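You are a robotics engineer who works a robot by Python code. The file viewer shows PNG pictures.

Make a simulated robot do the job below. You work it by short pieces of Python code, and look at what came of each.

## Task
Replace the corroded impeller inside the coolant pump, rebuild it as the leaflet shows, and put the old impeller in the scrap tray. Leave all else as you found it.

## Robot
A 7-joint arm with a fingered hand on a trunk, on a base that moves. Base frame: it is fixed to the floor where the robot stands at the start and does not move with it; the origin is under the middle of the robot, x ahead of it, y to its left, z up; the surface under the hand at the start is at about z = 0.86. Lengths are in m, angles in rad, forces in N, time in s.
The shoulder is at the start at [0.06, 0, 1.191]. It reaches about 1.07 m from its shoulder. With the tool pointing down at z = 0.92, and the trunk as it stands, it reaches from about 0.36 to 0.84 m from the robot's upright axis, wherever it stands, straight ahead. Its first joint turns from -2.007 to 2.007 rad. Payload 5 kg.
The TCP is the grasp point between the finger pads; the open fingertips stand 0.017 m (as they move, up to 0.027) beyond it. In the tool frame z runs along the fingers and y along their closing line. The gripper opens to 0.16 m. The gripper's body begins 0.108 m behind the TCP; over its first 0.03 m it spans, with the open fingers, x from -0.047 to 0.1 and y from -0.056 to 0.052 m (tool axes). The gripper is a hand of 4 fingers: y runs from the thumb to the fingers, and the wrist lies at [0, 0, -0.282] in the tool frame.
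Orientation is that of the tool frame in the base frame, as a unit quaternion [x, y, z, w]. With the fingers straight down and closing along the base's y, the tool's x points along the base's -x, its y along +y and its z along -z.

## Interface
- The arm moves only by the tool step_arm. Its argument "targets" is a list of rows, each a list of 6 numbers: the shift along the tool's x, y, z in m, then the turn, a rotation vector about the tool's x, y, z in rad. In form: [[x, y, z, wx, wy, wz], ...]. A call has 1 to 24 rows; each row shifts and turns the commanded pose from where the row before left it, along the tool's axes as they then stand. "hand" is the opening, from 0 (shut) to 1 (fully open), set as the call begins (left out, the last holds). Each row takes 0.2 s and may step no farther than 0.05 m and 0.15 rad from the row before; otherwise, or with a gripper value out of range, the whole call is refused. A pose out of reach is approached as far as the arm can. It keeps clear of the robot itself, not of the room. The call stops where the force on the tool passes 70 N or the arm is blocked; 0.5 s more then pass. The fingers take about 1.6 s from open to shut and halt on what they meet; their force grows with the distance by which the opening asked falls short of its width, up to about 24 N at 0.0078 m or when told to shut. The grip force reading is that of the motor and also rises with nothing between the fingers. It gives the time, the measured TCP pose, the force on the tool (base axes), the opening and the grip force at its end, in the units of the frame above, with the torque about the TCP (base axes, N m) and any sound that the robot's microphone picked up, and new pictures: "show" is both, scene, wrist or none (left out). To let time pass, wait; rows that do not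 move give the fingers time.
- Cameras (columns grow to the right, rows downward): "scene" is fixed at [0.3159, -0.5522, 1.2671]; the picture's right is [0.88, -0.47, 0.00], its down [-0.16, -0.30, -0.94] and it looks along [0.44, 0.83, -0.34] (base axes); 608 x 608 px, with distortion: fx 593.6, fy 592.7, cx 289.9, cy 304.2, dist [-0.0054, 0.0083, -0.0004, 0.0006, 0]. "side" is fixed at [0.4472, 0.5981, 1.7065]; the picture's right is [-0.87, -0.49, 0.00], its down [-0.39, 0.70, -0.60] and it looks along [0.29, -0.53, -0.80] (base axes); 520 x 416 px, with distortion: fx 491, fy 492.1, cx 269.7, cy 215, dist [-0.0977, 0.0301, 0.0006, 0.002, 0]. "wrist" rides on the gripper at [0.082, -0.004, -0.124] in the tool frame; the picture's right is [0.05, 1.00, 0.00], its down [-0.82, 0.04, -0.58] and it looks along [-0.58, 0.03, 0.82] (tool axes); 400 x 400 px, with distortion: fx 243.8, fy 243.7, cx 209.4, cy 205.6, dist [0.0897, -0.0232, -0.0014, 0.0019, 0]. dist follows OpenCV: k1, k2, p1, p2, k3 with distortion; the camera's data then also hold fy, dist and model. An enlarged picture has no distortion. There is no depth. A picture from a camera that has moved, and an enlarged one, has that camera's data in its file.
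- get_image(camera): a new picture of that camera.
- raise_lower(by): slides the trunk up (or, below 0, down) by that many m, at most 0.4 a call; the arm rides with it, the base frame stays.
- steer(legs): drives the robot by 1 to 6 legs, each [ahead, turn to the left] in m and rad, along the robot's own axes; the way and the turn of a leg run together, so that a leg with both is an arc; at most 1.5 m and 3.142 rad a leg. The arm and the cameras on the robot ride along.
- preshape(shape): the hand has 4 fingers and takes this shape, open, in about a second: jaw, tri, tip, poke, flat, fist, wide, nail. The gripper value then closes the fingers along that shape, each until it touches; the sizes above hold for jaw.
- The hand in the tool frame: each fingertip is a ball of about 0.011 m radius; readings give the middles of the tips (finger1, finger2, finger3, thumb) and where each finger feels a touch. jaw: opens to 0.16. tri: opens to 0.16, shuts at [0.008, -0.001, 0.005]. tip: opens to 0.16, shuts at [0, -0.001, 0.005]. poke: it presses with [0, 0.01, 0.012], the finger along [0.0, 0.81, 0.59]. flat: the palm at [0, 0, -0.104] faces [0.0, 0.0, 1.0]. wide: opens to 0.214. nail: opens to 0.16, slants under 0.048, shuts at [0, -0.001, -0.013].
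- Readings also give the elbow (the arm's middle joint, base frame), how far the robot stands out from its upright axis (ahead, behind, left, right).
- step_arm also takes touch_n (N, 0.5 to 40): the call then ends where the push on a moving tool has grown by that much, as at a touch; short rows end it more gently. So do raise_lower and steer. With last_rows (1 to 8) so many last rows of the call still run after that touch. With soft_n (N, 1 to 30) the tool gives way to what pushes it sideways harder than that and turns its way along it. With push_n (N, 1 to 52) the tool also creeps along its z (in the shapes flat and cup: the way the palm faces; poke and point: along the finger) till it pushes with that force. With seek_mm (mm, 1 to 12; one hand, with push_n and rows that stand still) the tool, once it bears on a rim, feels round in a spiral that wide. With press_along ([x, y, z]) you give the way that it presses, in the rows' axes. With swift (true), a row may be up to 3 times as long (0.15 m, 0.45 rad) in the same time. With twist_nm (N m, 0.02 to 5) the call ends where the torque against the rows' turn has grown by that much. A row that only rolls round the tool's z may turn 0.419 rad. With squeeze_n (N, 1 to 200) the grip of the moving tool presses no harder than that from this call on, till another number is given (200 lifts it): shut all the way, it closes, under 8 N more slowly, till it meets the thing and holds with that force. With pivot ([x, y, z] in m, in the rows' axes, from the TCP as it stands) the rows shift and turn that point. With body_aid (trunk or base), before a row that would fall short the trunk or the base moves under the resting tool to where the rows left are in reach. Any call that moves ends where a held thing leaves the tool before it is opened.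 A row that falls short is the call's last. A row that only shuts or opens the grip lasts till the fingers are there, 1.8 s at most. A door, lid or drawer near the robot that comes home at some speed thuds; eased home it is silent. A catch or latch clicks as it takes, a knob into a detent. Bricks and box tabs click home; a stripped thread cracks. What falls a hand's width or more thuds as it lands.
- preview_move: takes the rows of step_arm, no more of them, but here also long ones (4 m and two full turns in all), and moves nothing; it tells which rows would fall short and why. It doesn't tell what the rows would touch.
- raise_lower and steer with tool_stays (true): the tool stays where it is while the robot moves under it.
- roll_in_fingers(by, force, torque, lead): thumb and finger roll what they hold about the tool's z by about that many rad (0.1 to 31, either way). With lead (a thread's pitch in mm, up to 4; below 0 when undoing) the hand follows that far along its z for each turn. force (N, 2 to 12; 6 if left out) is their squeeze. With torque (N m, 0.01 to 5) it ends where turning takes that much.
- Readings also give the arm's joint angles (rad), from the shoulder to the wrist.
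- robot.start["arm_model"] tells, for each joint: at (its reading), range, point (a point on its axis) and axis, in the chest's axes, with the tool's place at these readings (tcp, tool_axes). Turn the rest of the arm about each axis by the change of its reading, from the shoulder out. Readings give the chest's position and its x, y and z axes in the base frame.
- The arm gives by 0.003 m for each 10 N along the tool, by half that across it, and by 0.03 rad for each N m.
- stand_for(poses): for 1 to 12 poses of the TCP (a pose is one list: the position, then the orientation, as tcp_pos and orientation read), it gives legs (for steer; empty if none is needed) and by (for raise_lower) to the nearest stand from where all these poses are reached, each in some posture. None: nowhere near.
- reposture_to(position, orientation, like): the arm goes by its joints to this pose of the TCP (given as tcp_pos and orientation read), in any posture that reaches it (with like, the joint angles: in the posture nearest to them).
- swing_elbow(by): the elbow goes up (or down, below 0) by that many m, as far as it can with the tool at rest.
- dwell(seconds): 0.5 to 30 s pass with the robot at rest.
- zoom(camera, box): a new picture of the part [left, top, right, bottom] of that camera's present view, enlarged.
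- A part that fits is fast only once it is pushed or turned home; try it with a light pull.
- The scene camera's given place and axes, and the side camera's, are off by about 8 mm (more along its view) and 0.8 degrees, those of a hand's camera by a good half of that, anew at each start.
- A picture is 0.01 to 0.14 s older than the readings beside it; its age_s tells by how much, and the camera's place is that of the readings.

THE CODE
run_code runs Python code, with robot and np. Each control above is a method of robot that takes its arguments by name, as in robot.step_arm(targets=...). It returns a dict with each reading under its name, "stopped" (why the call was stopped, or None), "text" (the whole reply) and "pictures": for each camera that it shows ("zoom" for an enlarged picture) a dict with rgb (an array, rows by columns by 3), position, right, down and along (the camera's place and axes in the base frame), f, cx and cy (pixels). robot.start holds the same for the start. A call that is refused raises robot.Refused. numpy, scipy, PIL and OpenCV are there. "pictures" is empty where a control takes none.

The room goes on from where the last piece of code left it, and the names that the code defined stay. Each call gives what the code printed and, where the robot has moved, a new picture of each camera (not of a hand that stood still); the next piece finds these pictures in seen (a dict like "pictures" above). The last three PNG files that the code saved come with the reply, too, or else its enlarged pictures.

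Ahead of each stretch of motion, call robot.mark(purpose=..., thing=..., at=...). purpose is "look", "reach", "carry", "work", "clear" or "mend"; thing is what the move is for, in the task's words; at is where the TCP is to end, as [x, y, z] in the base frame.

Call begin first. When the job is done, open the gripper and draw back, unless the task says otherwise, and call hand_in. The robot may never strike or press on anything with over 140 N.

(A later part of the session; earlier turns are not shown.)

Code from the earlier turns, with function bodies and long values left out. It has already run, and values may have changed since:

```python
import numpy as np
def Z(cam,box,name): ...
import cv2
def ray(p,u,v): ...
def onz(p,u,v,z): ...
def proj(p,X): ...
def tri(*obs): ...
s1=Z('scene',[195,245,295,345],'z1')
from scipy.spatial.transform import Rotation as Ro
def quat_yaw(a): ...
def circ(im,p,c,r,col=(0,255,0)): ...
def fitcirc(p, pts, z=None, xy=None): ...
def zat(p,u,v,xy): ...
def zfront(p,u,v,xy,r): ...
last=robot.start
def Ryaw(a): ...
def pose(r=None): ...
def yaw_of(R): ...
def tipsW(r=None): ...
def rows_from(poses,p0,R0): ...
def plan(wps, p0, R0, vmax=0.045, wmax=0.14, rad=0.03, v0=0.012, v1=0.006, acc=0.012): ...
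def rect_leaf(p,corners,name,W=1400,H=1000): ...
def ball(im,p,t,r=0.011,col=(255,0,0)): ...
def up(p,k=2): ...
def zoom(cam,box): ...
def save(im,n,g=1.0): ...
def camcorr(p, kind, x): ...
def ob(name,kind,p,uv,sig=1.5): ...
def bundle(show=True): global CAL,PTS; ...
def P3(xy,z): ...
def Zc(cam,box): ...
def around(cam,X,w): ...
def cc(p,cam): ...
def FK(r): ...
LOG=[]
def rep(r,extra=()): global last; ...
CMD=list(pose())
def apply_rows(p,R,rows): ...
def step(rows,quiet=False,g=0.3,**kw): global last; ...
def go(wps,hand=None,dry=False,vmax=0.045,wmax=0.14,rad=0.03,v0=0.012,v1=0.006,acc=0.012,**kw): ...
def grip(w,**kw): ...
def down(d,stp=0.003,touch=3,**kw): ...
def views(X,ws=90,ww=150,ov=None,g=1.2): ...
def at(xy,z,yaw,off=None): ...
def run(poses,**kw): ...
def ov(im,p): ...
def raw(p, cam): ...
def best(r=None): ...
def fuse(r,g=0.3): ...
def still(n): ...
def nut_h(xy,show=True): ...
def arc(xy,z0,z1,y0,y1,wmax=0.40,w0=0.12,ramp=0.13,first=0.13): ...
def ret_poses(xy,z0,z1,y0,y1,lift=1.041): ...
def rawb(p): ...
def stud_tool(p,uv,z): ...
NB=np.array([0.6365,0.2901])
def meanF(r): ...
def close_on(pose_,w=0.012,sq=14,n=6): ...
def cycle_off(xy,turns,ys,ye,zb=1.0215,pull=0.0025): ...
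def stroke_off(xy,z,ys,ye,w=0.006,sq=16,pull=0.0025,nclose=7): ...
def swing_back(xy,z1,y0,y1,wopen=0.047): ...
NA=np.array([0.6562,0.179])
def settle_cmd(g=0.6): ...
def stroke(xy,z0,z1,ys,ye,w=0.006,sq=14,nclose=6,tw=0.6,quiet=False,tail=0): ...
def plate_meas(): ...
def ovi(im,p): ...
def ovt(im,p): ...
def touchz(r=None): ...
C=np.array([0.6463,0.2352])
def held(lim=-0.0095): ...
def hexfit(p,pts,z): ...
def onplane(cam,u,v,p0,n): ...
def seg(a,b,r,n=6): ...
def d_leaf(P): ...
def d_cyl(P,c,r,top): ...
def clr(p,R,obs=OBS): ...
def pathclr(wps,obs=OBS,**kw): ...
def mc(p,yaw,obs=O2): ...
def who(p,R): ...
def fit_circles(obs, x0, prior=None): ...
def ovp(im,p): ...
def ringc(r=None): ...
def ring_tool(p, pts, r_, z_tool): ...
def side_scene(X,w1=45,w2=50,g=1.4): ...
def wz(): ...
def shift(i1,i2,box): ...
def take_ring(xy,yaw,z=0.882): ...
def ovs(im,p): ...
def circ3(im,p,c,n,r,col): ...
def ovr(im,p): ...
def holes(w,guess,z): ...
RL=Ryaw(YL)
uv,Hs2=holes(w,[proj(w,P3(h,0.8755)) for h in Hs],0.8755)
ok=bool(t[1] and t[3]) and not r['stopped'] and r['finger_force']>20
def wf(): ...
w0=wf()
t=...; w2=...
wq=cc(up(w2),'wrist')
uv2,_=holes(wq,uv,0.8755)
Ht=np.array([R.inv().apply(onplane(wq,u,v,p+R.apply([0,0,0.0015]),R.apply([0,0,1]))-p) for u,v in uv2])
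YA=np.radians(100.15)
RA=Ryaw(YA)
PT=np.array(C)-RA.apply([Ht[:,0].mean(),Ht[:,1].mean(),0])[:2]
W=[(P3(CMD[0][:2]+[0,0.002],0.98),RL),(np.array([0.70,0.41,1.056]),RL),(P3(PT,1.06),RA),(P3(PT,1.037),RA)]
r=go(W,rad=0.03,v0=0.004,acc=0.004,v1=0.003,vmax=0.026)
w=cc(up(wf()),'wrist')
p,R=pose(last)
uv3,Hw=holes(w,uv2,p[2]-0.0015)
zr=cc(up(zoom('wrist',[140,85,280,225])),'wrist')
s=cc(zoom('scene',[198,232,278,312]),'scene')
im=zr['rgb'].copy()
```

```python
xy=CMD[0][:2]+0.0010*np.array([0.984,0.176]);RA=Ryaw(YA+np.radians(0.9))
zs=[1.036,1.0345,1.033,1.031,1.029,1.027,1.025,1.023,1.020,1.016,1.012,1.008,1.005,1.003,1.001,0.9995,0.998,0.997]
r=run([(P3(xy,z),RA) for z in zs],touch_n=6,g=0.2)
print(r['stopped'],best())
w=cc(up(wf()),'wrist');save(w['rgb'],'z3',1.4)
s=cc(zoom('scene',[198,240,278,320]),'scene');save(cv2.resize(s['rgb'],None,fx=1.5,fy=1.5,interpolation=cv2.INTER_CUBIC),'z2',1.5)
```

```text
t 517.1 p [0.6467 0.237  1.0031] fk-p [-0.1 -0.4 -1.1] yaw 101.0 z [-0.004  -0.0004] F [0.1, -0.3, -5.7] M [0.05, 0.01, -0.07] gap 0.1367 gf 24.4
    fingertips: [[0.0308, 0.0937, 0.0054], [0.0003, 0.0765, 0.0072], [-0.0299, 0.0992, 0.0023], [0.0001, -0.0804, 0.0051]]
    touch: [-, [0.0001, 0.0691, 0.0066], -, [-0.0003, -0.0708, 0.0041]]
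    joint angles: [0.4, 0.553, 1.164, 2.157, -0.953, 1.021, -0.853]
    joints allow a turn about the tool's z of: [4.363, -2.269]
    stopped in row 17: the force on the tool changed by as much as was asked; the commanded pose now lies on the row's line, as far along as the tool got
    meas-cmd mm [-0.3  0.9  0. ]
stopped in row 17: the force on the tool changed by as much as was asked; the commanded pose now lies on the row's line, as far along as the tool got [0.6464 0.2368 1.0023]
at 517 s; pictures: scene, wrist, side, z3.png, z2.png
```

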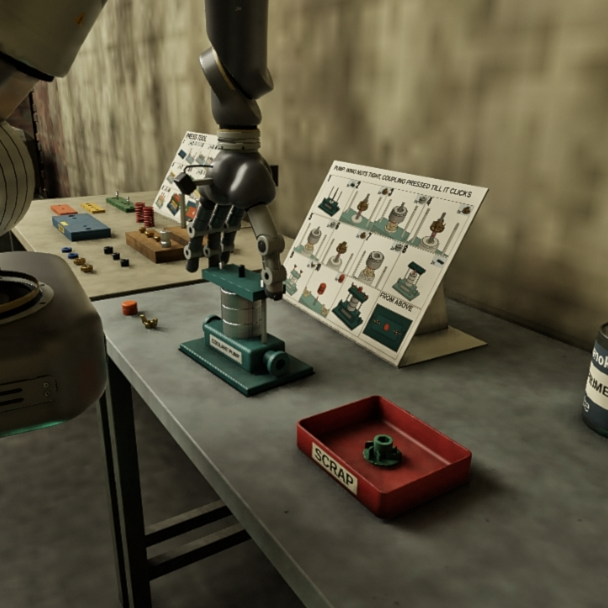

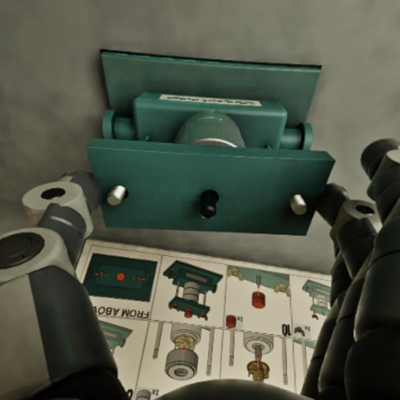

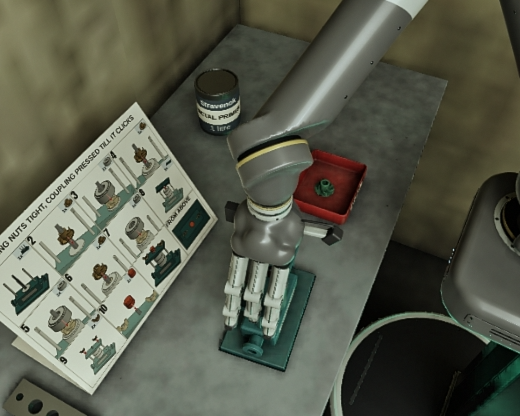

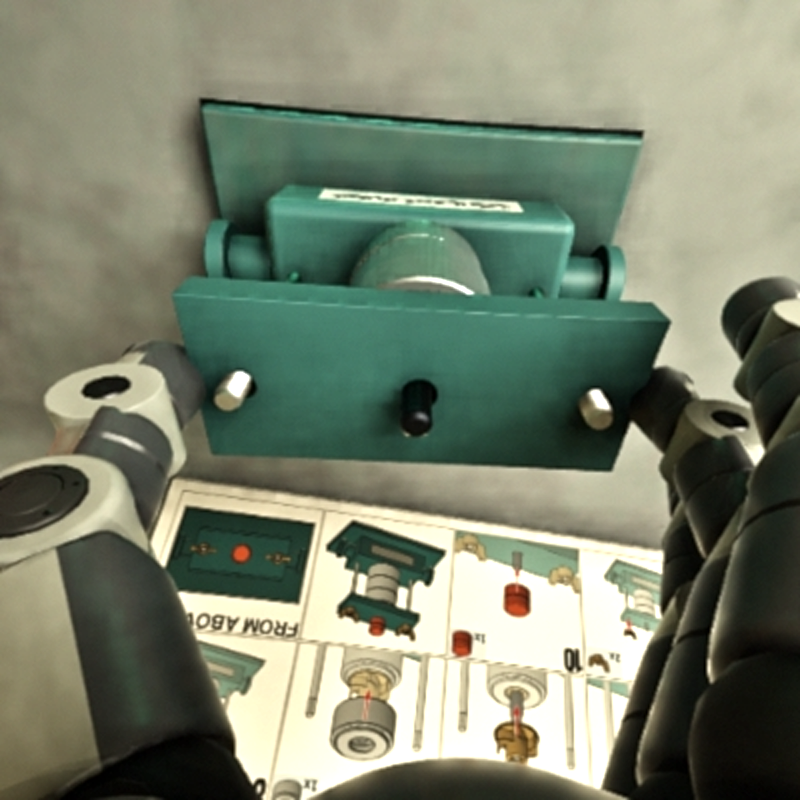

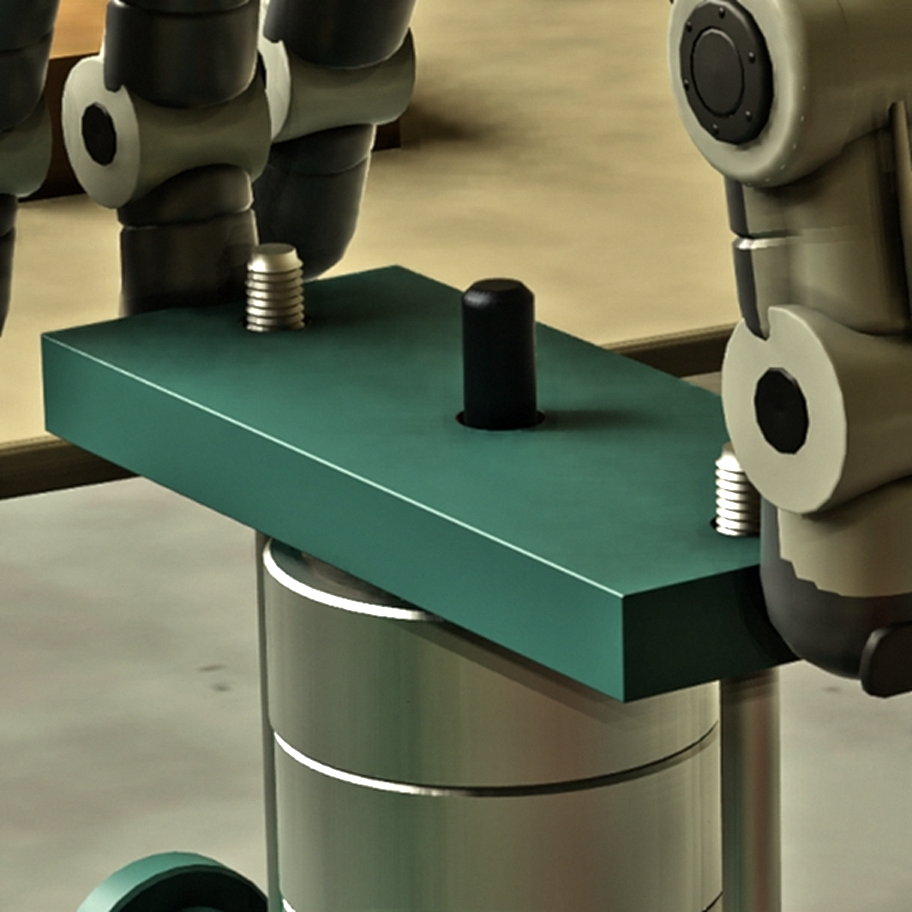

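```python
robot.mark(purpose='clear',thing='top plate',at=[C[0],C[1],1.045])
r=step(rows_from([(CMD[0]+[0,0,-0.0012],CMD[1])],*CMD)+still(3),hand=1.0,g=0.3)
s=cc(zoom('scene',[198,240,278,320]),'scene');save(cv2.resize(s['rgb'],None,fx=1.5,fy=1.5,interpolation=cv2.INTER_CUBIC),'z2',1.5)
for r_ in LOG:
    if 28<r_['clock']<186:
        p_,R_=pose(r_)
        tt=touchz(r_);ts=' '.join('-' if not q else '(%d,%d,%d)'%tuple(np.round(np.array(q)*1000)) for q in tt)
        st=(r_['stopped'] or '')[:60]
        print('%.0f'%r_['clock'],r_['shape'][:3],np.round(p_,4).tolist(),'%.0f'%np.degrees(yaw_of(R_)),'Fz %.1f Mz %.2f'%(r_['ft_force'][2],r_['moment'][2]),'gap %.4f gf %.0f'%(r_['finger_gap'],r_['finger_force']),ts,st)
```

```text
t 518.3 p [0.6459 0.2374 1.0029] fk-p [ 0.6 -0.5 -1.9] yaw 101.0 z [-0.0018 -0.0022] F [-0.1, 0.6, 0.1] M [0.03, 0.02, 0.01] gap 0.1585 gf 0.0
    mean force: [-0.14, -0.22, 0.06]
    fingertips: [[0.0297, 0.118, -0.0083], [0.0003, 0.0902, 0.0069], [-0.0305, 0.1196, -0.0098], [0.0002, -0.0919, 0.0041]]
    joint angles: [0.396, 0.555, 1.161, 2.157, -0.956, 1.019, -0.85]
    joints allow a turn about the tool's z of: [4.363, -2.269]
    meas-cmd mm [-1.1  1.3  1. ]
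31 jaw [0.6366, 0.2861, 1.0376] -80 Fz -0.3 Mz 0.01 gap 0.0470 gf 0 - - - - 
32 jaw [0.6342, 0.2881, 1.0201] -80 Fz 0.6 Mz -0.01 gap 0.0464 gf 0 - (2,50,4) - - 
32 jaw [0.6382, 0.2866, 1.0227] -80 Fz -0.5 Mz -0.01 gap 0.0464 gf 0 - (-2,49,6) - - 
34 jaw [0.6383, 0.2866, 1.0231] -80 Fz -0.4 Mz 0.00 gap 0.0272 gf 0 - (0,16,5) - - 
35 jaw [0.6374, 0.2906, 1.0214] -51 Fz -0.1 Mz -0.02 gap 0.0212 gf 24 - (0,18,5) - (-2,-19,2) 
38 jaw [0.6388, 0.2876, 1.0221] -170 Fz 0.4 Mz -0.01 gap 0.0167 gf 24 - (0,21,6) - (-1,-17,1) 
40 jaw [0.6373, 0.288, 1.0239] -170 Fz -0.3 Mz -0.01 gap 0.0474 gf 0 - - - - 
43 jaw [0.6393, 0.2901, 1.023] 8 Fz -0.1 Mz -0.03 gap 0.0471 gf 0 - - - - 
45 jaw [0.6363, 0.2894, 1.0226] 8 Fz -0.8 Mz -0.03 gap 0.0253 gf 13 - (0,18,6) - (0,-18,3) 
48 jaw [0.6373, 0.2911, 1.025] -138 Fz -1.7 Mz -0.02 gap 0.0245 gf 14 - (0,18,6) - (0,-18,4) 
49 jaw [0.6358, 0.2884, 1.0217] -138 Fz -0.3 Mz -0.02 gap 0.0462 gf 0 - - - - 
54 jaw [0.6373, 0.2882, 1.0227] -138 Fz 0.1 Mz -0.01 gap 0.0474 gf 0 - - - - 
56 jaw [0.638, 0.291, 1.0228] -138 Fz 0.7 Mz -0.05 gap 0.0295 gf 14 - (0,20,5) - (-1,-18,2) 
60 jaw [0.6374, 0.2906, 1.0256] -138 Fz -7.5 Mz -0.07 gap 0.0294 gf 14 - (0,20,5) - (-1,-18,4) 
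61 jaw [0.6361, 0.29, 1.0267] -138 Fz -0.7 Mz 0.01 gap 0.0490 gf 0 - - - - 
66 jaw [0.6352, 0.291, 1.0244] -138 Fz -0.5 Mz -0.01 gap 0.0479 gf 0 - - - - 
67 jaw [0.6375, 0.2912, 1.0248] -138 Fz -0.3 Mz -0.01 gap 0.0292 gf 14 - (1,20,6) - (2,-17,3) 
72 jaw [0.6383, 0.2917, 1.0261] -138 Fz -4.8 Mz -0.03 gap 0.0274 gf 14 - (1,20,5) - (1,-18,4) 
73 jaw [0.638, 0.2891, 1.027] -138 Fz 0.5 Mz 0.00 gap 0.0470 gf 0 - - - - 
78 jaw [0.6368, 0.2899, 1.0257] -138 Fz 0.8 Mz 0.01 gap 0.0473 gf 0 - - - - 
80 jaw [0.6378, 0.2905, 1.0264] -138 Fz 0.0 Mz 0.03 gap 0.0296 gf 14 - (0,22,4) - (-1,-18,3) 
82 jaw [0.637, 0.2907, 1.0282] 45 Fz 0.6 Mz 0.03 gap 0.0114 gf 14 - - - (10,-7,5) stopped in row 11: the held thing left the tool; the command
84 jaw [0.6372, 0.2909, 1.0279] 46 Fz 0.0 Mz 0.01 gap 0.0472 gf 0 - - - - 
87 jaw [0.6362, 0.2895, 1.02] -138 Fz 0.0 Mz -0.01 gap 0.0472 gf 0 - - - - 
89 jaw [0.639, 0.2907, 1.0198] -137 Fz 0.4 Mz 0.01 gap 0.0100 gf 14 - (0,10,7) - (0,-6,7) 
94 jaw [0.6366, 0.289, 1.0243] -137 Fz -0.6 Mz 0.02 gap 0.0070 gf 3 - (0,8,10) - (0,-8,11) 
95 jaw [0.6365, 0.2887, 1.0243] -137 Fz 0.3 Mz 0.00 gap 0.0457 gf 0 - - - - 
100 jaw [0.6373, 0.2895, 1.0203] -137 Fz 1.0 Mz 0.00 gap 0.0466 gf 0 - - - - 
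102 jaw [0.6371, 0.289, 1.0203] -137 Fz 0.4 Mz -0.01 gap 0.0104 gf 12 - (1,9,6) - (0,-7,4) 
104 jaw [0.6367, 0.2894, 1.0197] 10 Fz 0.7 Mz 0.02 gap 0.0083 gf 12 - (0,9,7) - (0,-7,3) 
106 jaw [0.6385, 0.2901, 1.0302] 10 Fz 0.6 Mz -0.04 gap 0.0078 gf 12 - (0,9,6) - (-1,-8,3) 
108 jaw [0.5487, 0.4393, 0.8875] 10 Fz -0.4 Mz -0.02 gap 0.0076 gf 10 - (0,9,6) - (0,-8,4) 
110 jaw [0.5498, 0.4397, 0.8791] 10 Fz 1.6 Mz 0.04 gap 0.0067 gf 10 - (0,8,7) - (1,-10,8) stopped in row 6: the force on the tool changed by as much a
112 jaw [0.5517, 0.4389, 0.8797] 10 Fz -0.8 Mz -0.02 gap 0.0348 gf 0 - - - - 
115 jaw [0.6051, 0.3081, 1.0705] -69 Fz 0.3 Mz 0.01 gap 0.0348 gf 0 - - - - 
118 jaw [0.6563, 0.1791, 1.041] -148 Fz -0.2 Mz -0.02 gap 0.0348 gf 0 - - - - 
119 jaw [0.6578, 0.1795, 1.0219] -148 Fz 0.2 Mz 0.00 gap 0.0348 gf 0 - - - - 
121 jaw [0.6577, 0.1792, 1.0224] -148 Fz 4.4 Mz 0.03 gap 0.0079 gf 5 - (0,8,12) - (-4,-6,10) 
123 jaw [0.6583, 0.179, 1.0224] -93 Fz 5.2 Mz -0.02 gap 0.0078 gf 4 - (1,7,11) - (-6,-7,7) 
127 jaw [0.6567, 0.1787, 1.0231] -146 Fz 7.0 Mz -0.05 gap 0.0076 gf 5 - (1,7,12) - (-4,-8,8) 
128 jaw [0.6551, 0.1787, 1.0184] -146 Fz 0.3 Mz 0.01 gap 0.0471 gf 0 - - - - 
132 jaw [0.6554, 0.1792, 1.0184] -151 Fz 0.6 Mz -0.01 gap 0.0473 gf 0 - - - - 
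134 jaw [0.6564, 0.1792, 1.0209] -151 Fz 2.1 Mz 0.04 gap 0.0084 gf 5 - (0,6,11) - (0,-8,11) 
139 jaw [0.6572, 0.1795, 1.0222] -146 Fz 4.2 Mz -0.04 gap 0.0084 gf 5 - (0,8,11) - (-4,-8,7) 
141 jaw [0.6584, 0.1795, 1.0188] -146 Fz 0.2 Mz 0.04 gap 0.0457 gf 0 - - - - 
146 jaw [0.6568, 0.1806, 1.0207] -151 Fz 0.1 Mz -0.02 gap 0.0458 gf 0 - - - - 
148 jaw [0.6579, 0.1775, 1.0195] -151 Fz 1.6 Mz -0.01 gap 0.0108 gf 5 - (-1,9,9) - (-2,-9,9) 
152 jaw [0.6574, 0.1794, 1.0226] -146 Fz 4.7 Mz -0.07 gap 0.0090 gf 9 - (1,9,9) - (-2,-9,9) 
155 jaw [0.6576, 0.178, 1.02] -146 Fz -0.2 Mz -0.03 gap 0.0477 gf 0 - - - - 
160 jaw [0.6565, 0.1805, 1.0201] -151 Fz -0.2 Mz 0.00 gap 0.0477 gf 0 - - - - 
161 jaw [0.6579, 0.1797, 1.0203] -151 Fz 1.1 Mz -0.02 gap 0.0135 gf 14 - (-2,9,8) - (-2,-8,7) 
166 jaw [0.6577, 0.1778, 1.0216] -146 Fz 6.3 Mz -0.07 gap 0.0097 gf 12 - (0,10,8) - (-1,-8,7) 
168 jaw [0.6564, 0.1773, 1.0195] -146 Fz -1.1 Mz 0.00 gap 0.0474 gf 0 - - - - 
172 jaw [0.6591, 0.1787, 1.0199] -14 Fz 0.0 Mz 0.00 gap 0.0477 gf 0 - - - - 
174 jaw [0.6566, 0.1787, 1.0197] -14 Fz 0.5 Mz 0.02 gap 0.0122 gf 9 - (1,9,7) - (1,-8,6) 
176 jaw [0.6569, 0.1796, 1.0212] 104 Fz 0.4 Mz 0.00 gap 0.0104 gf 12 - (-1,8,6) - (1,-8,6) 
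177 jaw [0.6582, 0.1794, 1.0299] 104 Fz -0.4 Mz 0.00 gap 0.0087 gf 5 - (-1,7,8) - (1,-8,8) 
179 jaw [0.6581, 0.1794, 1.0298] 104 Fz 1.3 Mz 0.01 gap 0.0084 gf 6 - (-1,7,9) - (1,-10,9) 
182 jaw [0.7715, 0.067, 0.9553] 104 Fz 0.1 Mz -0.03 gap 0.0041 gf 9 - - - - stopped in row 12: the held thing left the tool; the command
183 jaw [0.7702, 0.0675, 0.9448] 104 Fz 0.1 Mz 0.00 gap 0.0028 gf 0 - - - -
at 518 s; pictures: scene, wrist, side, z2.png
```

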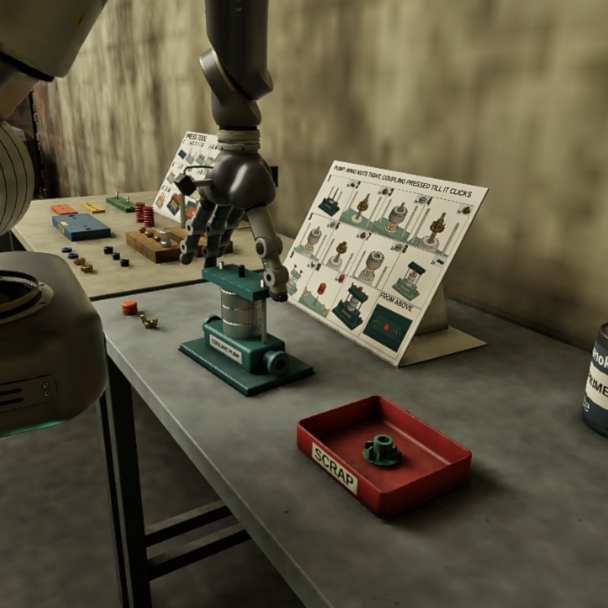

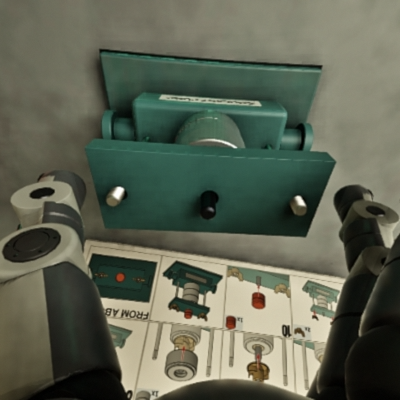

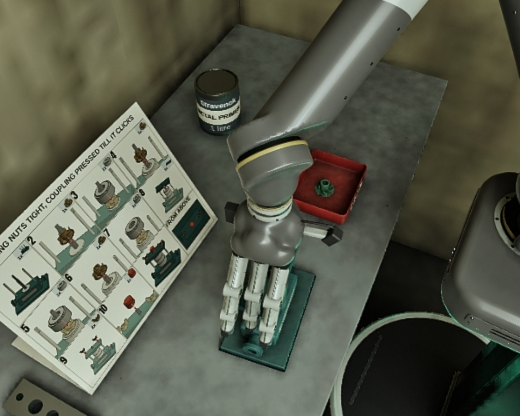

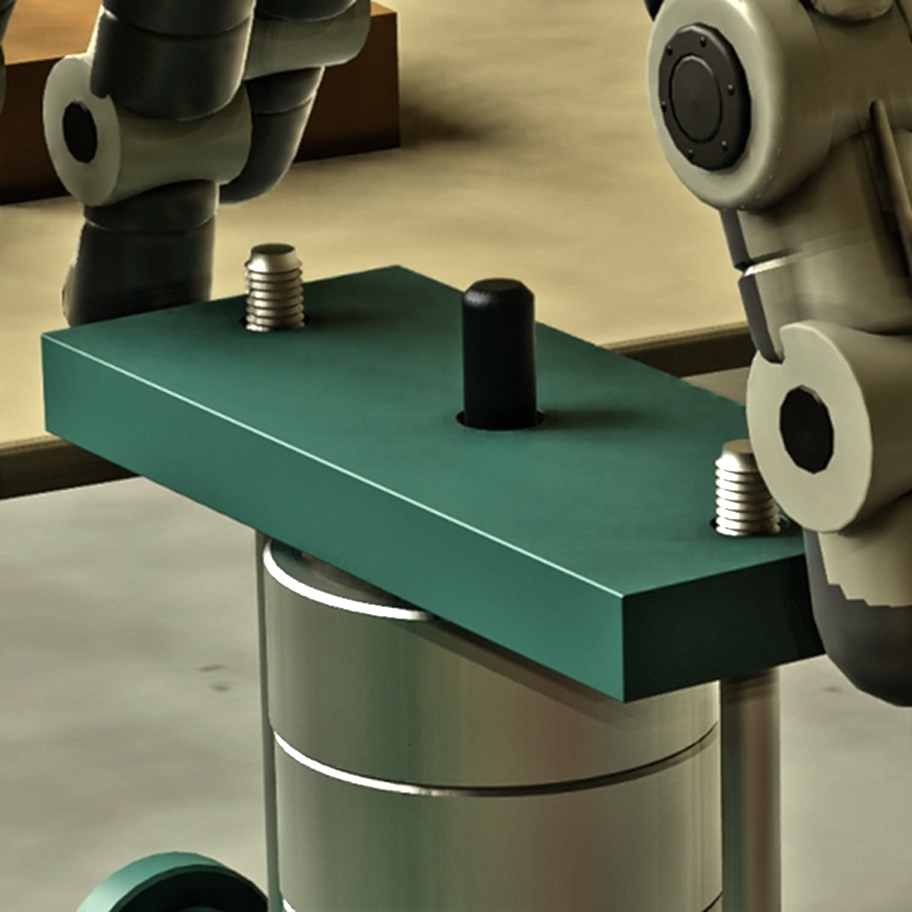

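```python
print('plate top',zat(s,500/1.5,418/1.5,C))
r=go([(P3(CMD[0][:2],1.035),CMD[1]),(np.array([0.635,0.265,1.05]),Ryaw(np.radians(95)))],rad=0.015,quiet=True)
r=robot.preshape(shape='nail')
NBt=np.array([0.552,0.439]);YN=np.radians(30)
robot.mark(purpose='reach',thing='wing nut',at=[*NBt,0.859])
r=go([(np.array([0.585,0.385,1.04]),Ryaw(np.radians(55))),(P3(NBt,0.96),Ryaw(YN)),(P3(NBt,0.892),Ryaw(YN))],hand=0.030/0.16,rad=0.04,vmax=0.026,v1=0.003,acc=0.006)
def ovn(im,p):
    circ(im,p,[*NBt,0.8615],0.0083);circ(im,p,[*NBt,0.873],0.0083,(255,0,0))
a,b=views(P3(NBt,0.872),45,110,ovn,1.4);print(best())
```

```text
plate top [0.647  0.2349 1.0003]
t 523.7 p [0.5518 0.4387 0.8907] fk-p [ 0.1 -0.1 -0. ] yaw 30.0 z [0.001  0.0017] F [-1.3, 1.1, 0.1] M [0.02, 0.02, -0.03] gap 0.0297 gf 0.1
    fingertips: [[0.0292, 0.1245, -0.0149], [-0.0003, 0.0248, -0.0121], [-0.0292, 0.1191, -0.0104], [-0.0006, -0.0289, -0.0132]]
    joint angles: [-0.473, 0.775, 0.696, 1.923, -0.967, 0.841, 0.874]
    joints allow a turn about the tool's z of: [3.665, -4.014]
    meas-cmd mm [-0.2 -0.3 -1.3]
[0.5516 0.4386 0.8905]
at 524 s; pictures: scene, wrist, side, z1.png, z2.png
```

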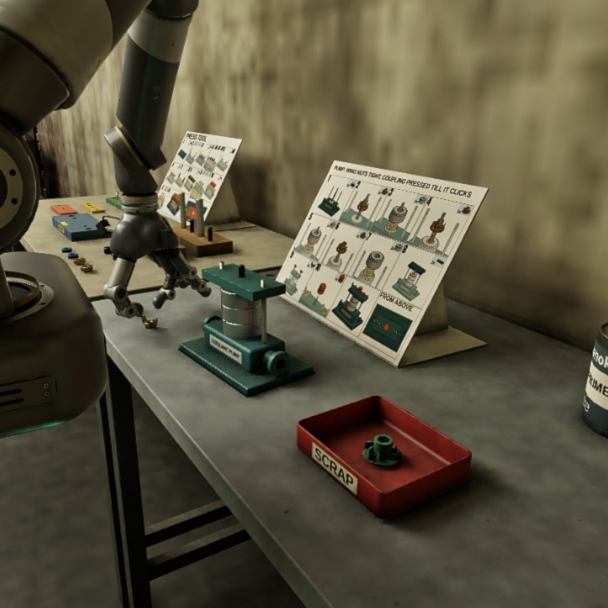

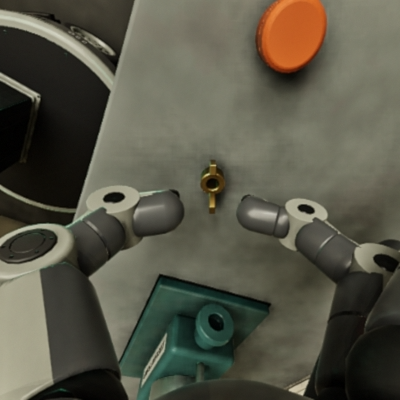

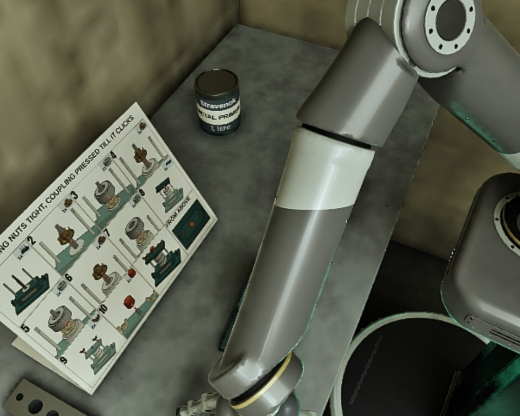

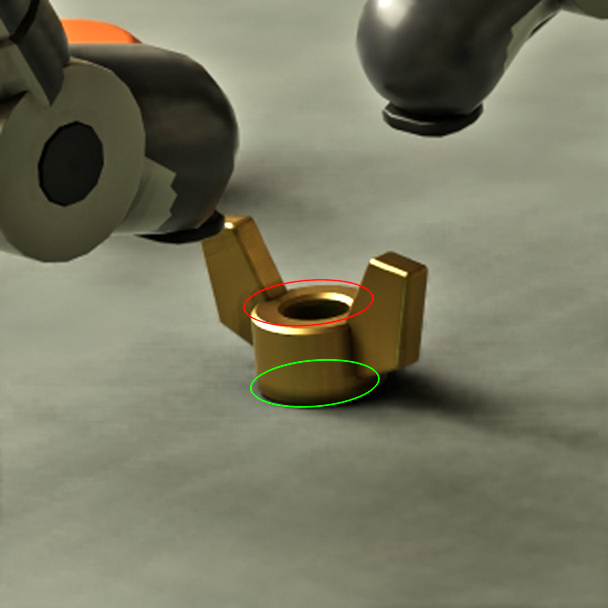

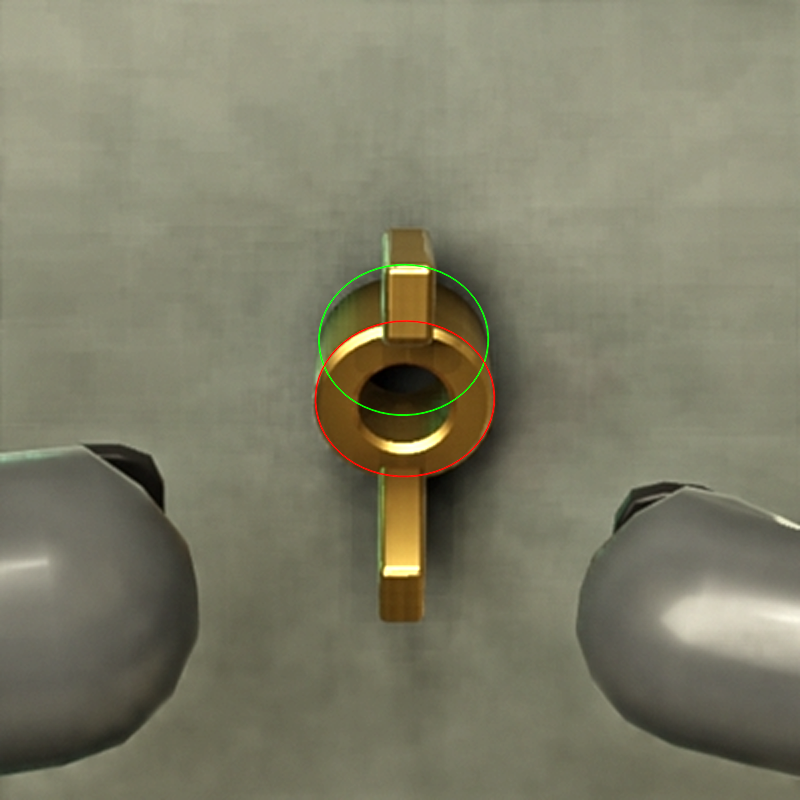

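```python
def match(old,name):
    new=zoom('scene',[198,240,290,332])
    # warp old into the new picture's camera (same centre)
    def Km(p): return np.array([[p['f'],0,p['cx']],[0,p['f'],p['cy']],[0,0,1]])@np.array([p['right'],p['down'],p['along']])
    Hm=Km(new)@np.linalg.inv(Km(old));wo=cv2.warpPerspective(old['rgb'],Hm,(608,608),flags=cv2.INTER_CUBIC)
    save(np.hstack([wo,new['rgb']]),name,1.6);return wo,new['rgb']
o,n_=match(s1,'z1')
save(np.dstack([o[...,1],n_[...,1],n_[...,1]]),'z2',2.0)
```

```text
at 524 s; pictures: z1.png, z2.png
```

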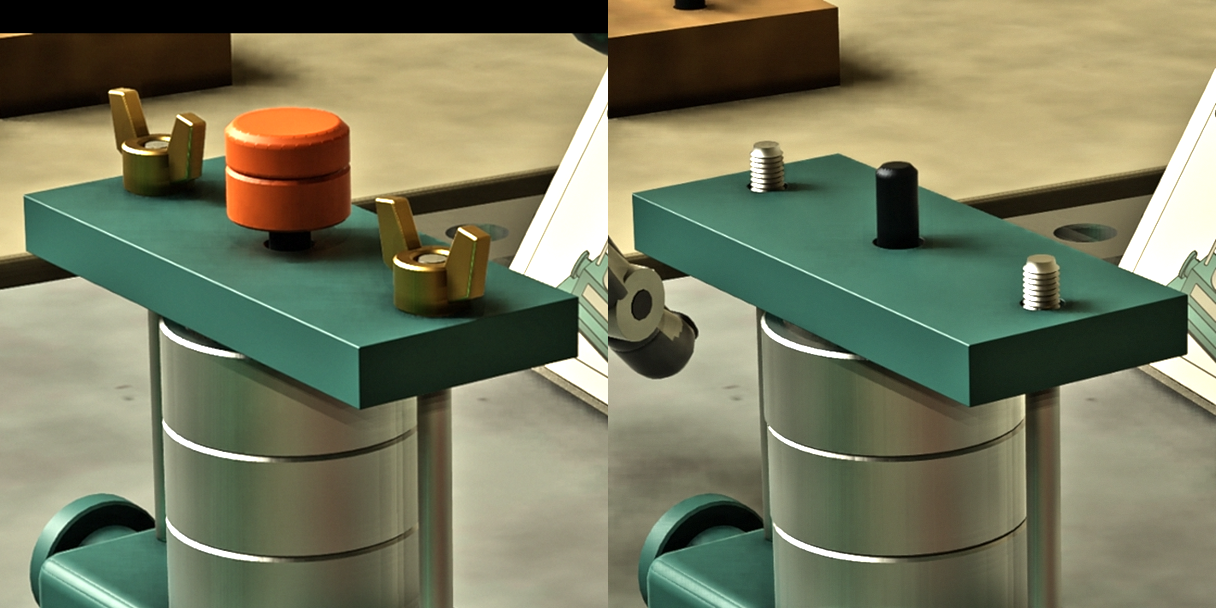

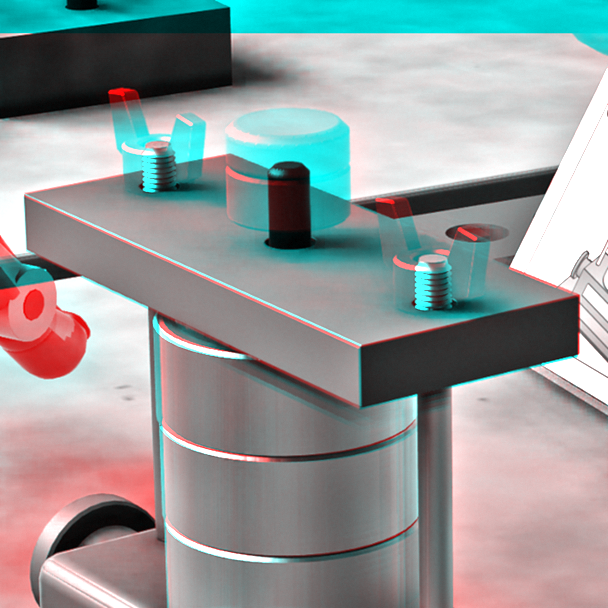

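```python
hc=onz(b,405,401,0.8725);print('hub',hc.round(4))
e1=onz(b,408,229,0.881);e2=onz(b,401,622,0.881);WA=np.arctan2(*(e1-e2)[1::-1]);print('wing angle',np.degrees(WA),np.linalg.norm(e1-e2),(e1+e2)/2)
ex=np.array([np.cos(WA),np.sin(WA),0]);ey=np.array([np.sin(WA),-np.cos(WA),0]);O=np.array([0.552,0.439,0.8615])
for nm,(u,v) in dict(top_in=(370,259),top_out=(408,274),low_out=(398,372),root_lo=(358,380),root_hi=(349,318),Ltop_in=(232,225),Ltop_out=(203,243),Llow=(221,323)).items():
    X=onplane(a,u,v,O-0.002*ey,ey);print(nm,round((X-O)@ex*1000,1),round((X[2]-O[2])*1000,1))
```

```text
hub [0.5522 0.4388 0.8725]
wing angle 122.21771674663728 0.04062252386858404 [0.5516 0.4394 0.881 ]
top_in -13.6 21.1
top_out -20.1 20.3
low_out -17.0 5.9
root_lo -9.8 3.2
root_hi -9.1 11.9
Ltop_in 10.6 21.1
Ltop_out 16.1 17.4
Llow 14.0 6.4
at 524 s; pictures: none, as the robot has not moved
```

```python
TN=Ro.from_rotvec([-0.05,0,0]);YN=np.radians(32);RN=Ryaw(YN)*TN
off=best()[:2]-np.array(last['tcp_pos'][:2])
hubB=np.array([0.5520,0.4390])+off
Pp=P3(hubB+0.0145*np.array([np.cos(YN+np.pi/2),np.sin(YN+np.pi/2)]),0.8763)
G=Pp-RN.apply([0,0,-0.0138]);print(G)
settle_cmd(0.6);p0,R0=CMD[0].copy(),CMD[1];rv=(R0.inv()*RN).as_rotvec()
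ps=[(np.r_[p0[:2]+(G[:2]-p0[:2])*f,z],R0*Ro.from_rotvec(rv*f)) for z,f in ((0.888,0.3),(0.883,0.7),(0.877,0.95),(0.871,1),(0.867,1),(0.864,1),(G[2],1))]
r=run(ps,hand=0.022/0.16,g=0.4)
e=G-best();print((e*1000).round(1))
a,b=views(P3(NBt,0.872),45,110,None,1.4)
p,R=pose(last);print('hub in tool',R.inv().apply(onz(b,*proj(b,P3(NBt,0.8725)),0.8725)-p).round(4))
im=b['rgb'].copy();circ(im,b,[*NBt,0.8725],0.0083,(255,0,0))
for t in tipsW()[[1,3]]: ball(im,b,t,0.001)
ball(im,b,p+R.apply([0,0,-0.0138]),0.001,(0,255,0));save(im,'z2',1.4)
```

```text
[0.5447 0.4516 0.8625]
t 525.5 p [0.5456 0.4514 0.8635] fk-p [-0.3 -0.3  0.5] yaw 31.8 z [0.0361 0.0279] F [0.7, 0.2, -0.4] M [-0.01, -0.04, -0.05] gap 0.022 gf 0.0
    fingertips: [[0.0307, 0.1212, -0.0118], [0.0003, 0.0202, -0.0126], [-0.0299, 0.1247, -0.0151], [-0.0001, -0.0246, -0.0132]]
    joint angles: [-0.548, 0.808, 0.637, 1.93, -1.031, 0.749, 0.977]
    joints allow a turn about the tool's z of: [3.665, -4.014]
    meas-cmd mm [ 0.9 -0.2  1. ]
[-0.5  0.3 -1.1]
hub in tool [-0.0139 -0.0007 -0.0091]
at 526 s; pictures: scene, wrist, side, z1.png, z2.png
```

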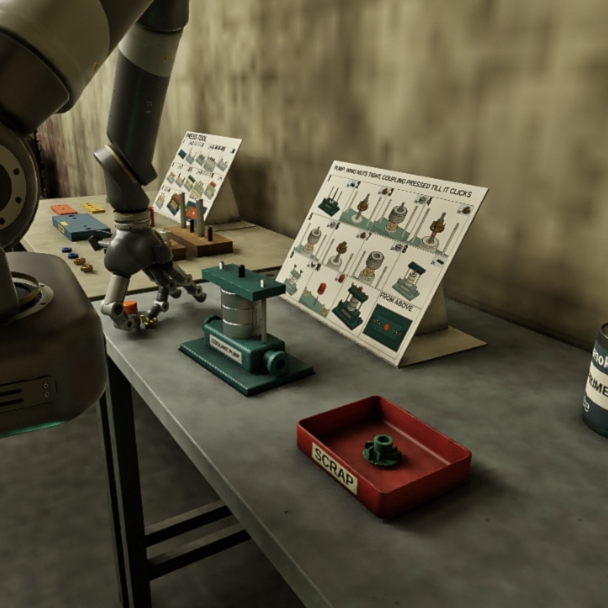

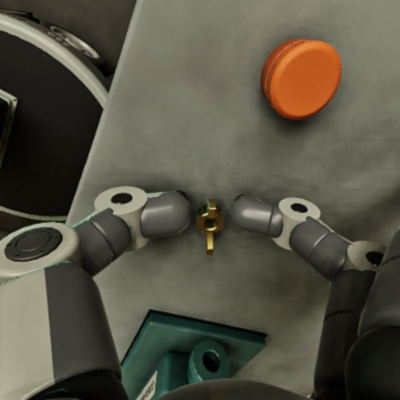

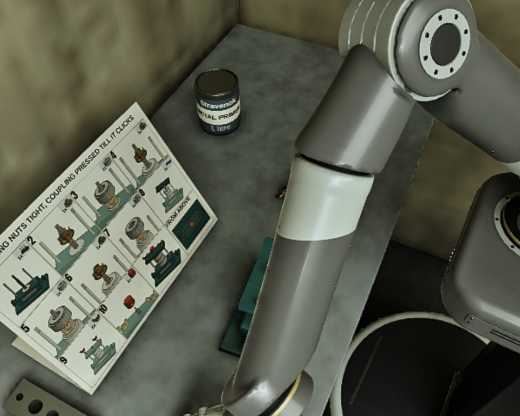

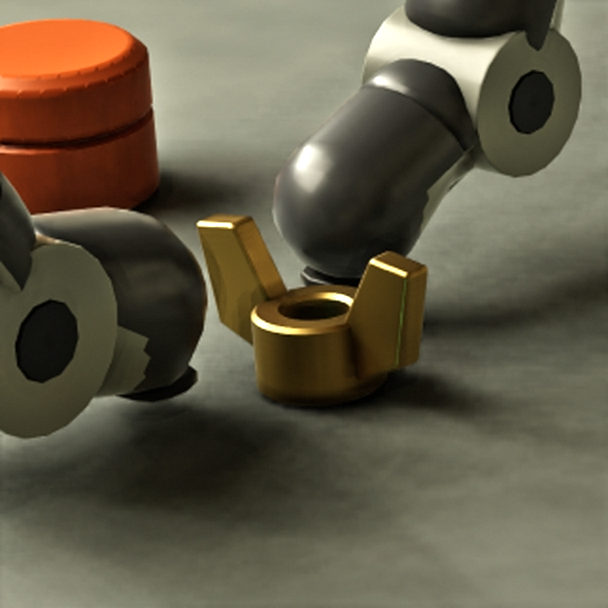

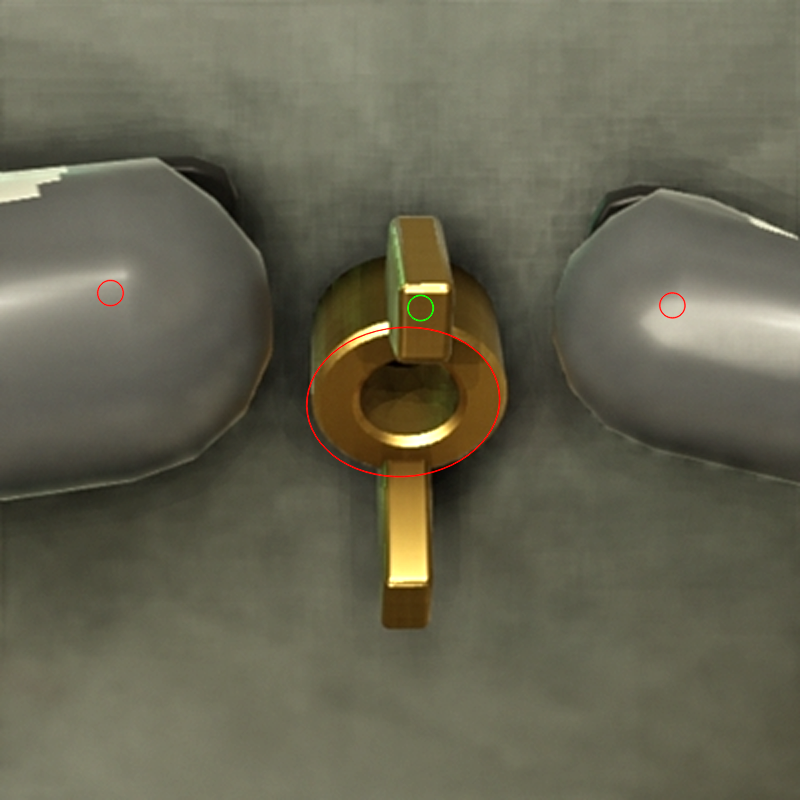

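```python
tx=np.array([np.cos(YN+np.pi/2),np.sin(YN+np.pi/2),0])
r=step(rows_from([(CMD[0]+0.0006*tx+[0,0,-0.0014],RN)],*CMD)+still(4),hand=0,squeeze_n=10,g=0.1)
t=touchz();ok=bool(t[1] and t[3]);print(ok)
robot.mark(purpose='carry',thing='wing nut',at=[NB[0],NB[1],1.005])
if ok: r=run([(CMD[0]+[0,0,dz],RN) for dz in (0.003,0.009,0.016,0.02)],g=0.2)
a,b=views(P3(NBt,0.89),45,110,None,1.4)
```

```text
t 527.0 p [0.5451 0.4519 0.8631] fk-p [-1.   0.5  0.3] yaw 32.2 z [0.0429 0.0197] F [-0.6, -0.2, 0.3] M [0.02, 0.0, -0.01] gap 0.0007 gf 10.1
    mean force: [0.05, 0.01, 0.15]
    fingertips: [[0.0303, 0.1176, -0.0075], [0.0001, 0.0085, -0.0117], [-0.0299, 0.1192, -0.0111], [0.0, -0.015, -0.0138]]
    touch: [-, [-0.0007, -0.0002, -0.0124], -, [-0.0003, -0.0052, -0.0115]]
    joint angles: [-0.559, 0.808, 0.632, 1.929, -1.038, 0.75, 0.979]
    joints allow a turn about the tool's z of: [3.491, -4.014]
    meas-cmd mm [ 0.5 -0.1  1.6]
True
t 528.3 p [0.543  0.4511 0.8826] fk-p [0.6 0.3 0.1] yaw 32.4 z [0.0448 0.0233] F [0.4, 0.4, -1.0] M [-0.02, 0.01, -0.04] gap 0.0 gf 4.4
    fingertips: [[0.0301, 0.1045, -0.0004], [0.0002, 0.0086, -0.0116], [-0.0301, 0.1007, 0.0021], [0.0, -0.015, -0.0138]]
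    touch: [-, [0.0, 0.0007, -0.0114], -, [-0.0009, -0.0044, -0.012]]
    joint angles: [-0.539, 0.77, 0.658, 1.939, -1.012, 0.778, 0.946]
    joints allow a turn about the tool's z of: [3.491, -4.014]
    meas-cmd mm [-1.6 -0.9  0.9]
at 528 s; pictures: scene, wrist, side, z1.png, z2.png
```

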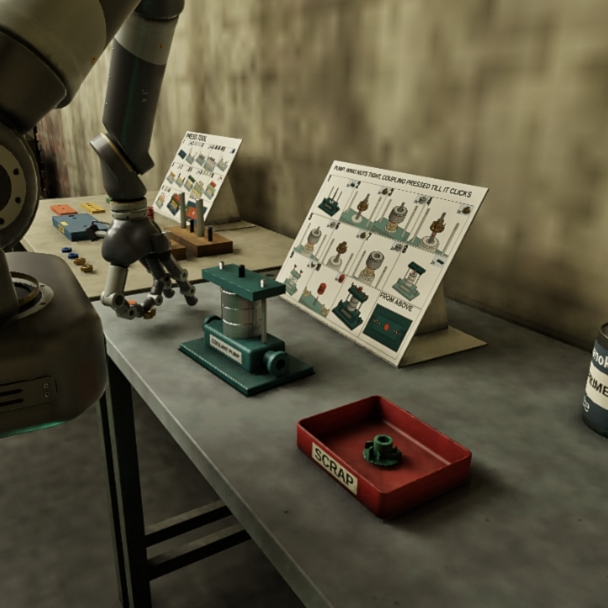

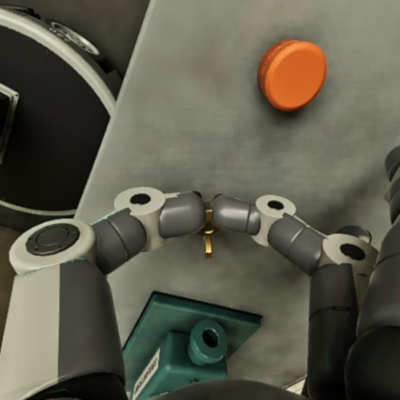

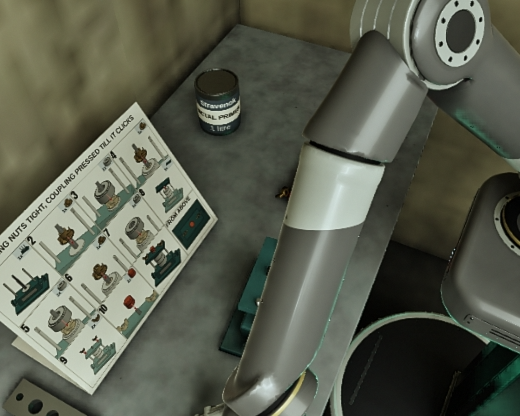

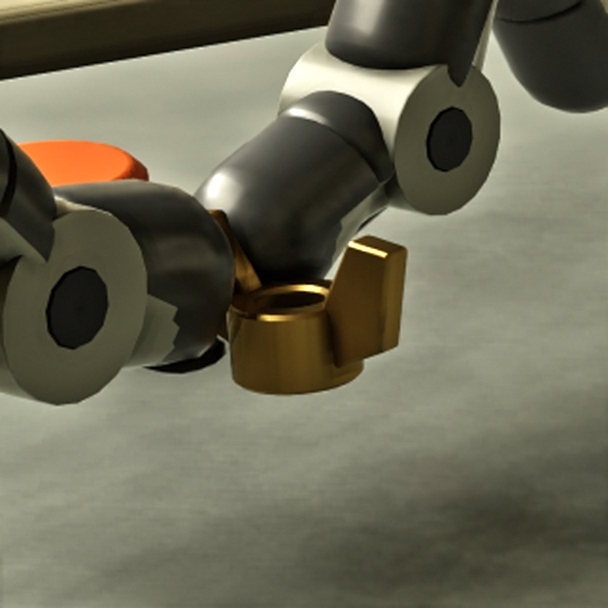

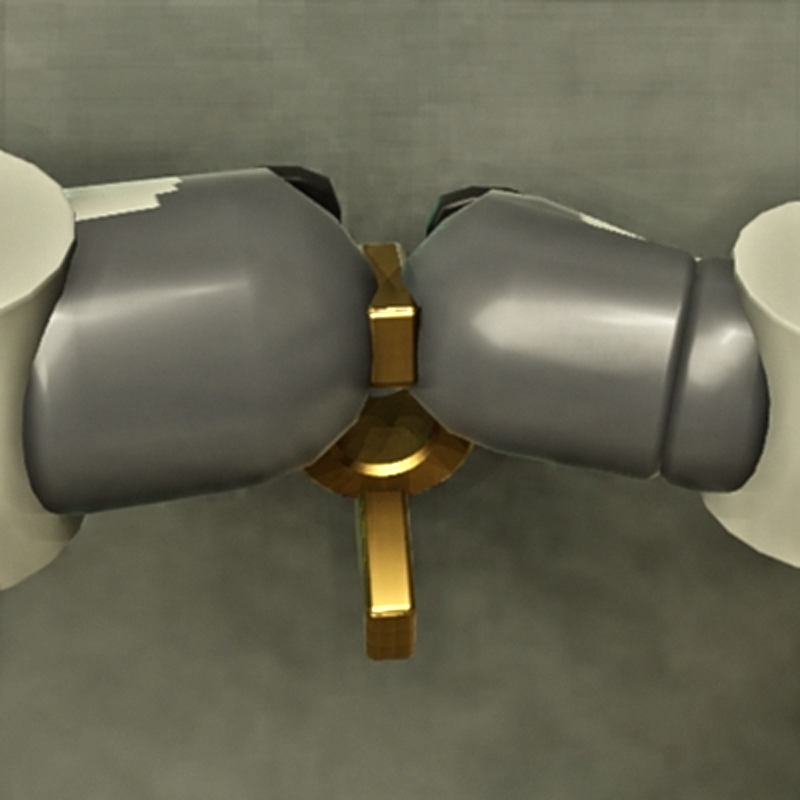

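```python
p,R=pose(last)
X,e=tri((b,389,425),(a,286,298));print(X.round(4),e)
nt=R.inv().apply(X-p);print('hub top in tool',nt.round(4))
nb=nt+R.inv().apply([0,0,-0.0108])
G=P3(NB,1.0135)-RN.apply(nb);print(G)
W=[(P3(CMD[0][:2]+[0.002,-0.004],0.96),RN),(np.array([0.60,0.345,1.045]),RN),(P3(G[:2],1.042),RN),(G,RN)]
r=go(W,rad=0.025,vmax=0.03,v0=0.006,acc=0.006,v1=0.003)
print(best())
d,s=side_scene(P3(NB,1.015),45,45,1.5)
b=cc(up(around('wrist',P3(NB,1.02),90)),'wrist');save(b['rgb'],'z3',1.4)
```

```text
[0.5507 0.4378 0.8918] [0.0006, 0.0006]
hub top in tool [-0.0154 -0.0002 -0.0092]
[0.6289 0.3035 1.0151]
t 531.5 p [0.6284 0.3015 1.0164] fk-p [ 0.   0.8 -0.6] yaw 31.8 z [0.0406 0.0277] F [0.2, 0.0, -0.2] M [0.02, -0.03, -0.01] gap 0.0 gf 4.7
    fingertips: [[0.0296, 0.1026, 0.0009], [0.0002, 0.0093, -0.0109], [-0.031, 0.1013, 0.0013], [0.0, -0.015, -0.0138]]
    touch: [-, [0.0001, -0.0001, -0.0114], -, [-0.0005, -0.0038, -0.0124]]
    joint angles: [0.073, 0.415, 0.93, 2.114, -0.737, 0.913, 0.367]
    joints allow a turn about the tool's z of: [2.967, -3.665]
    meas-cmd mm [-0.5 -2.   1.3]
[0.6282 0.3019 1.0159]
at 532 s; pictures: scene, wrist, side, z1.png, z2.png, z3.png
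```

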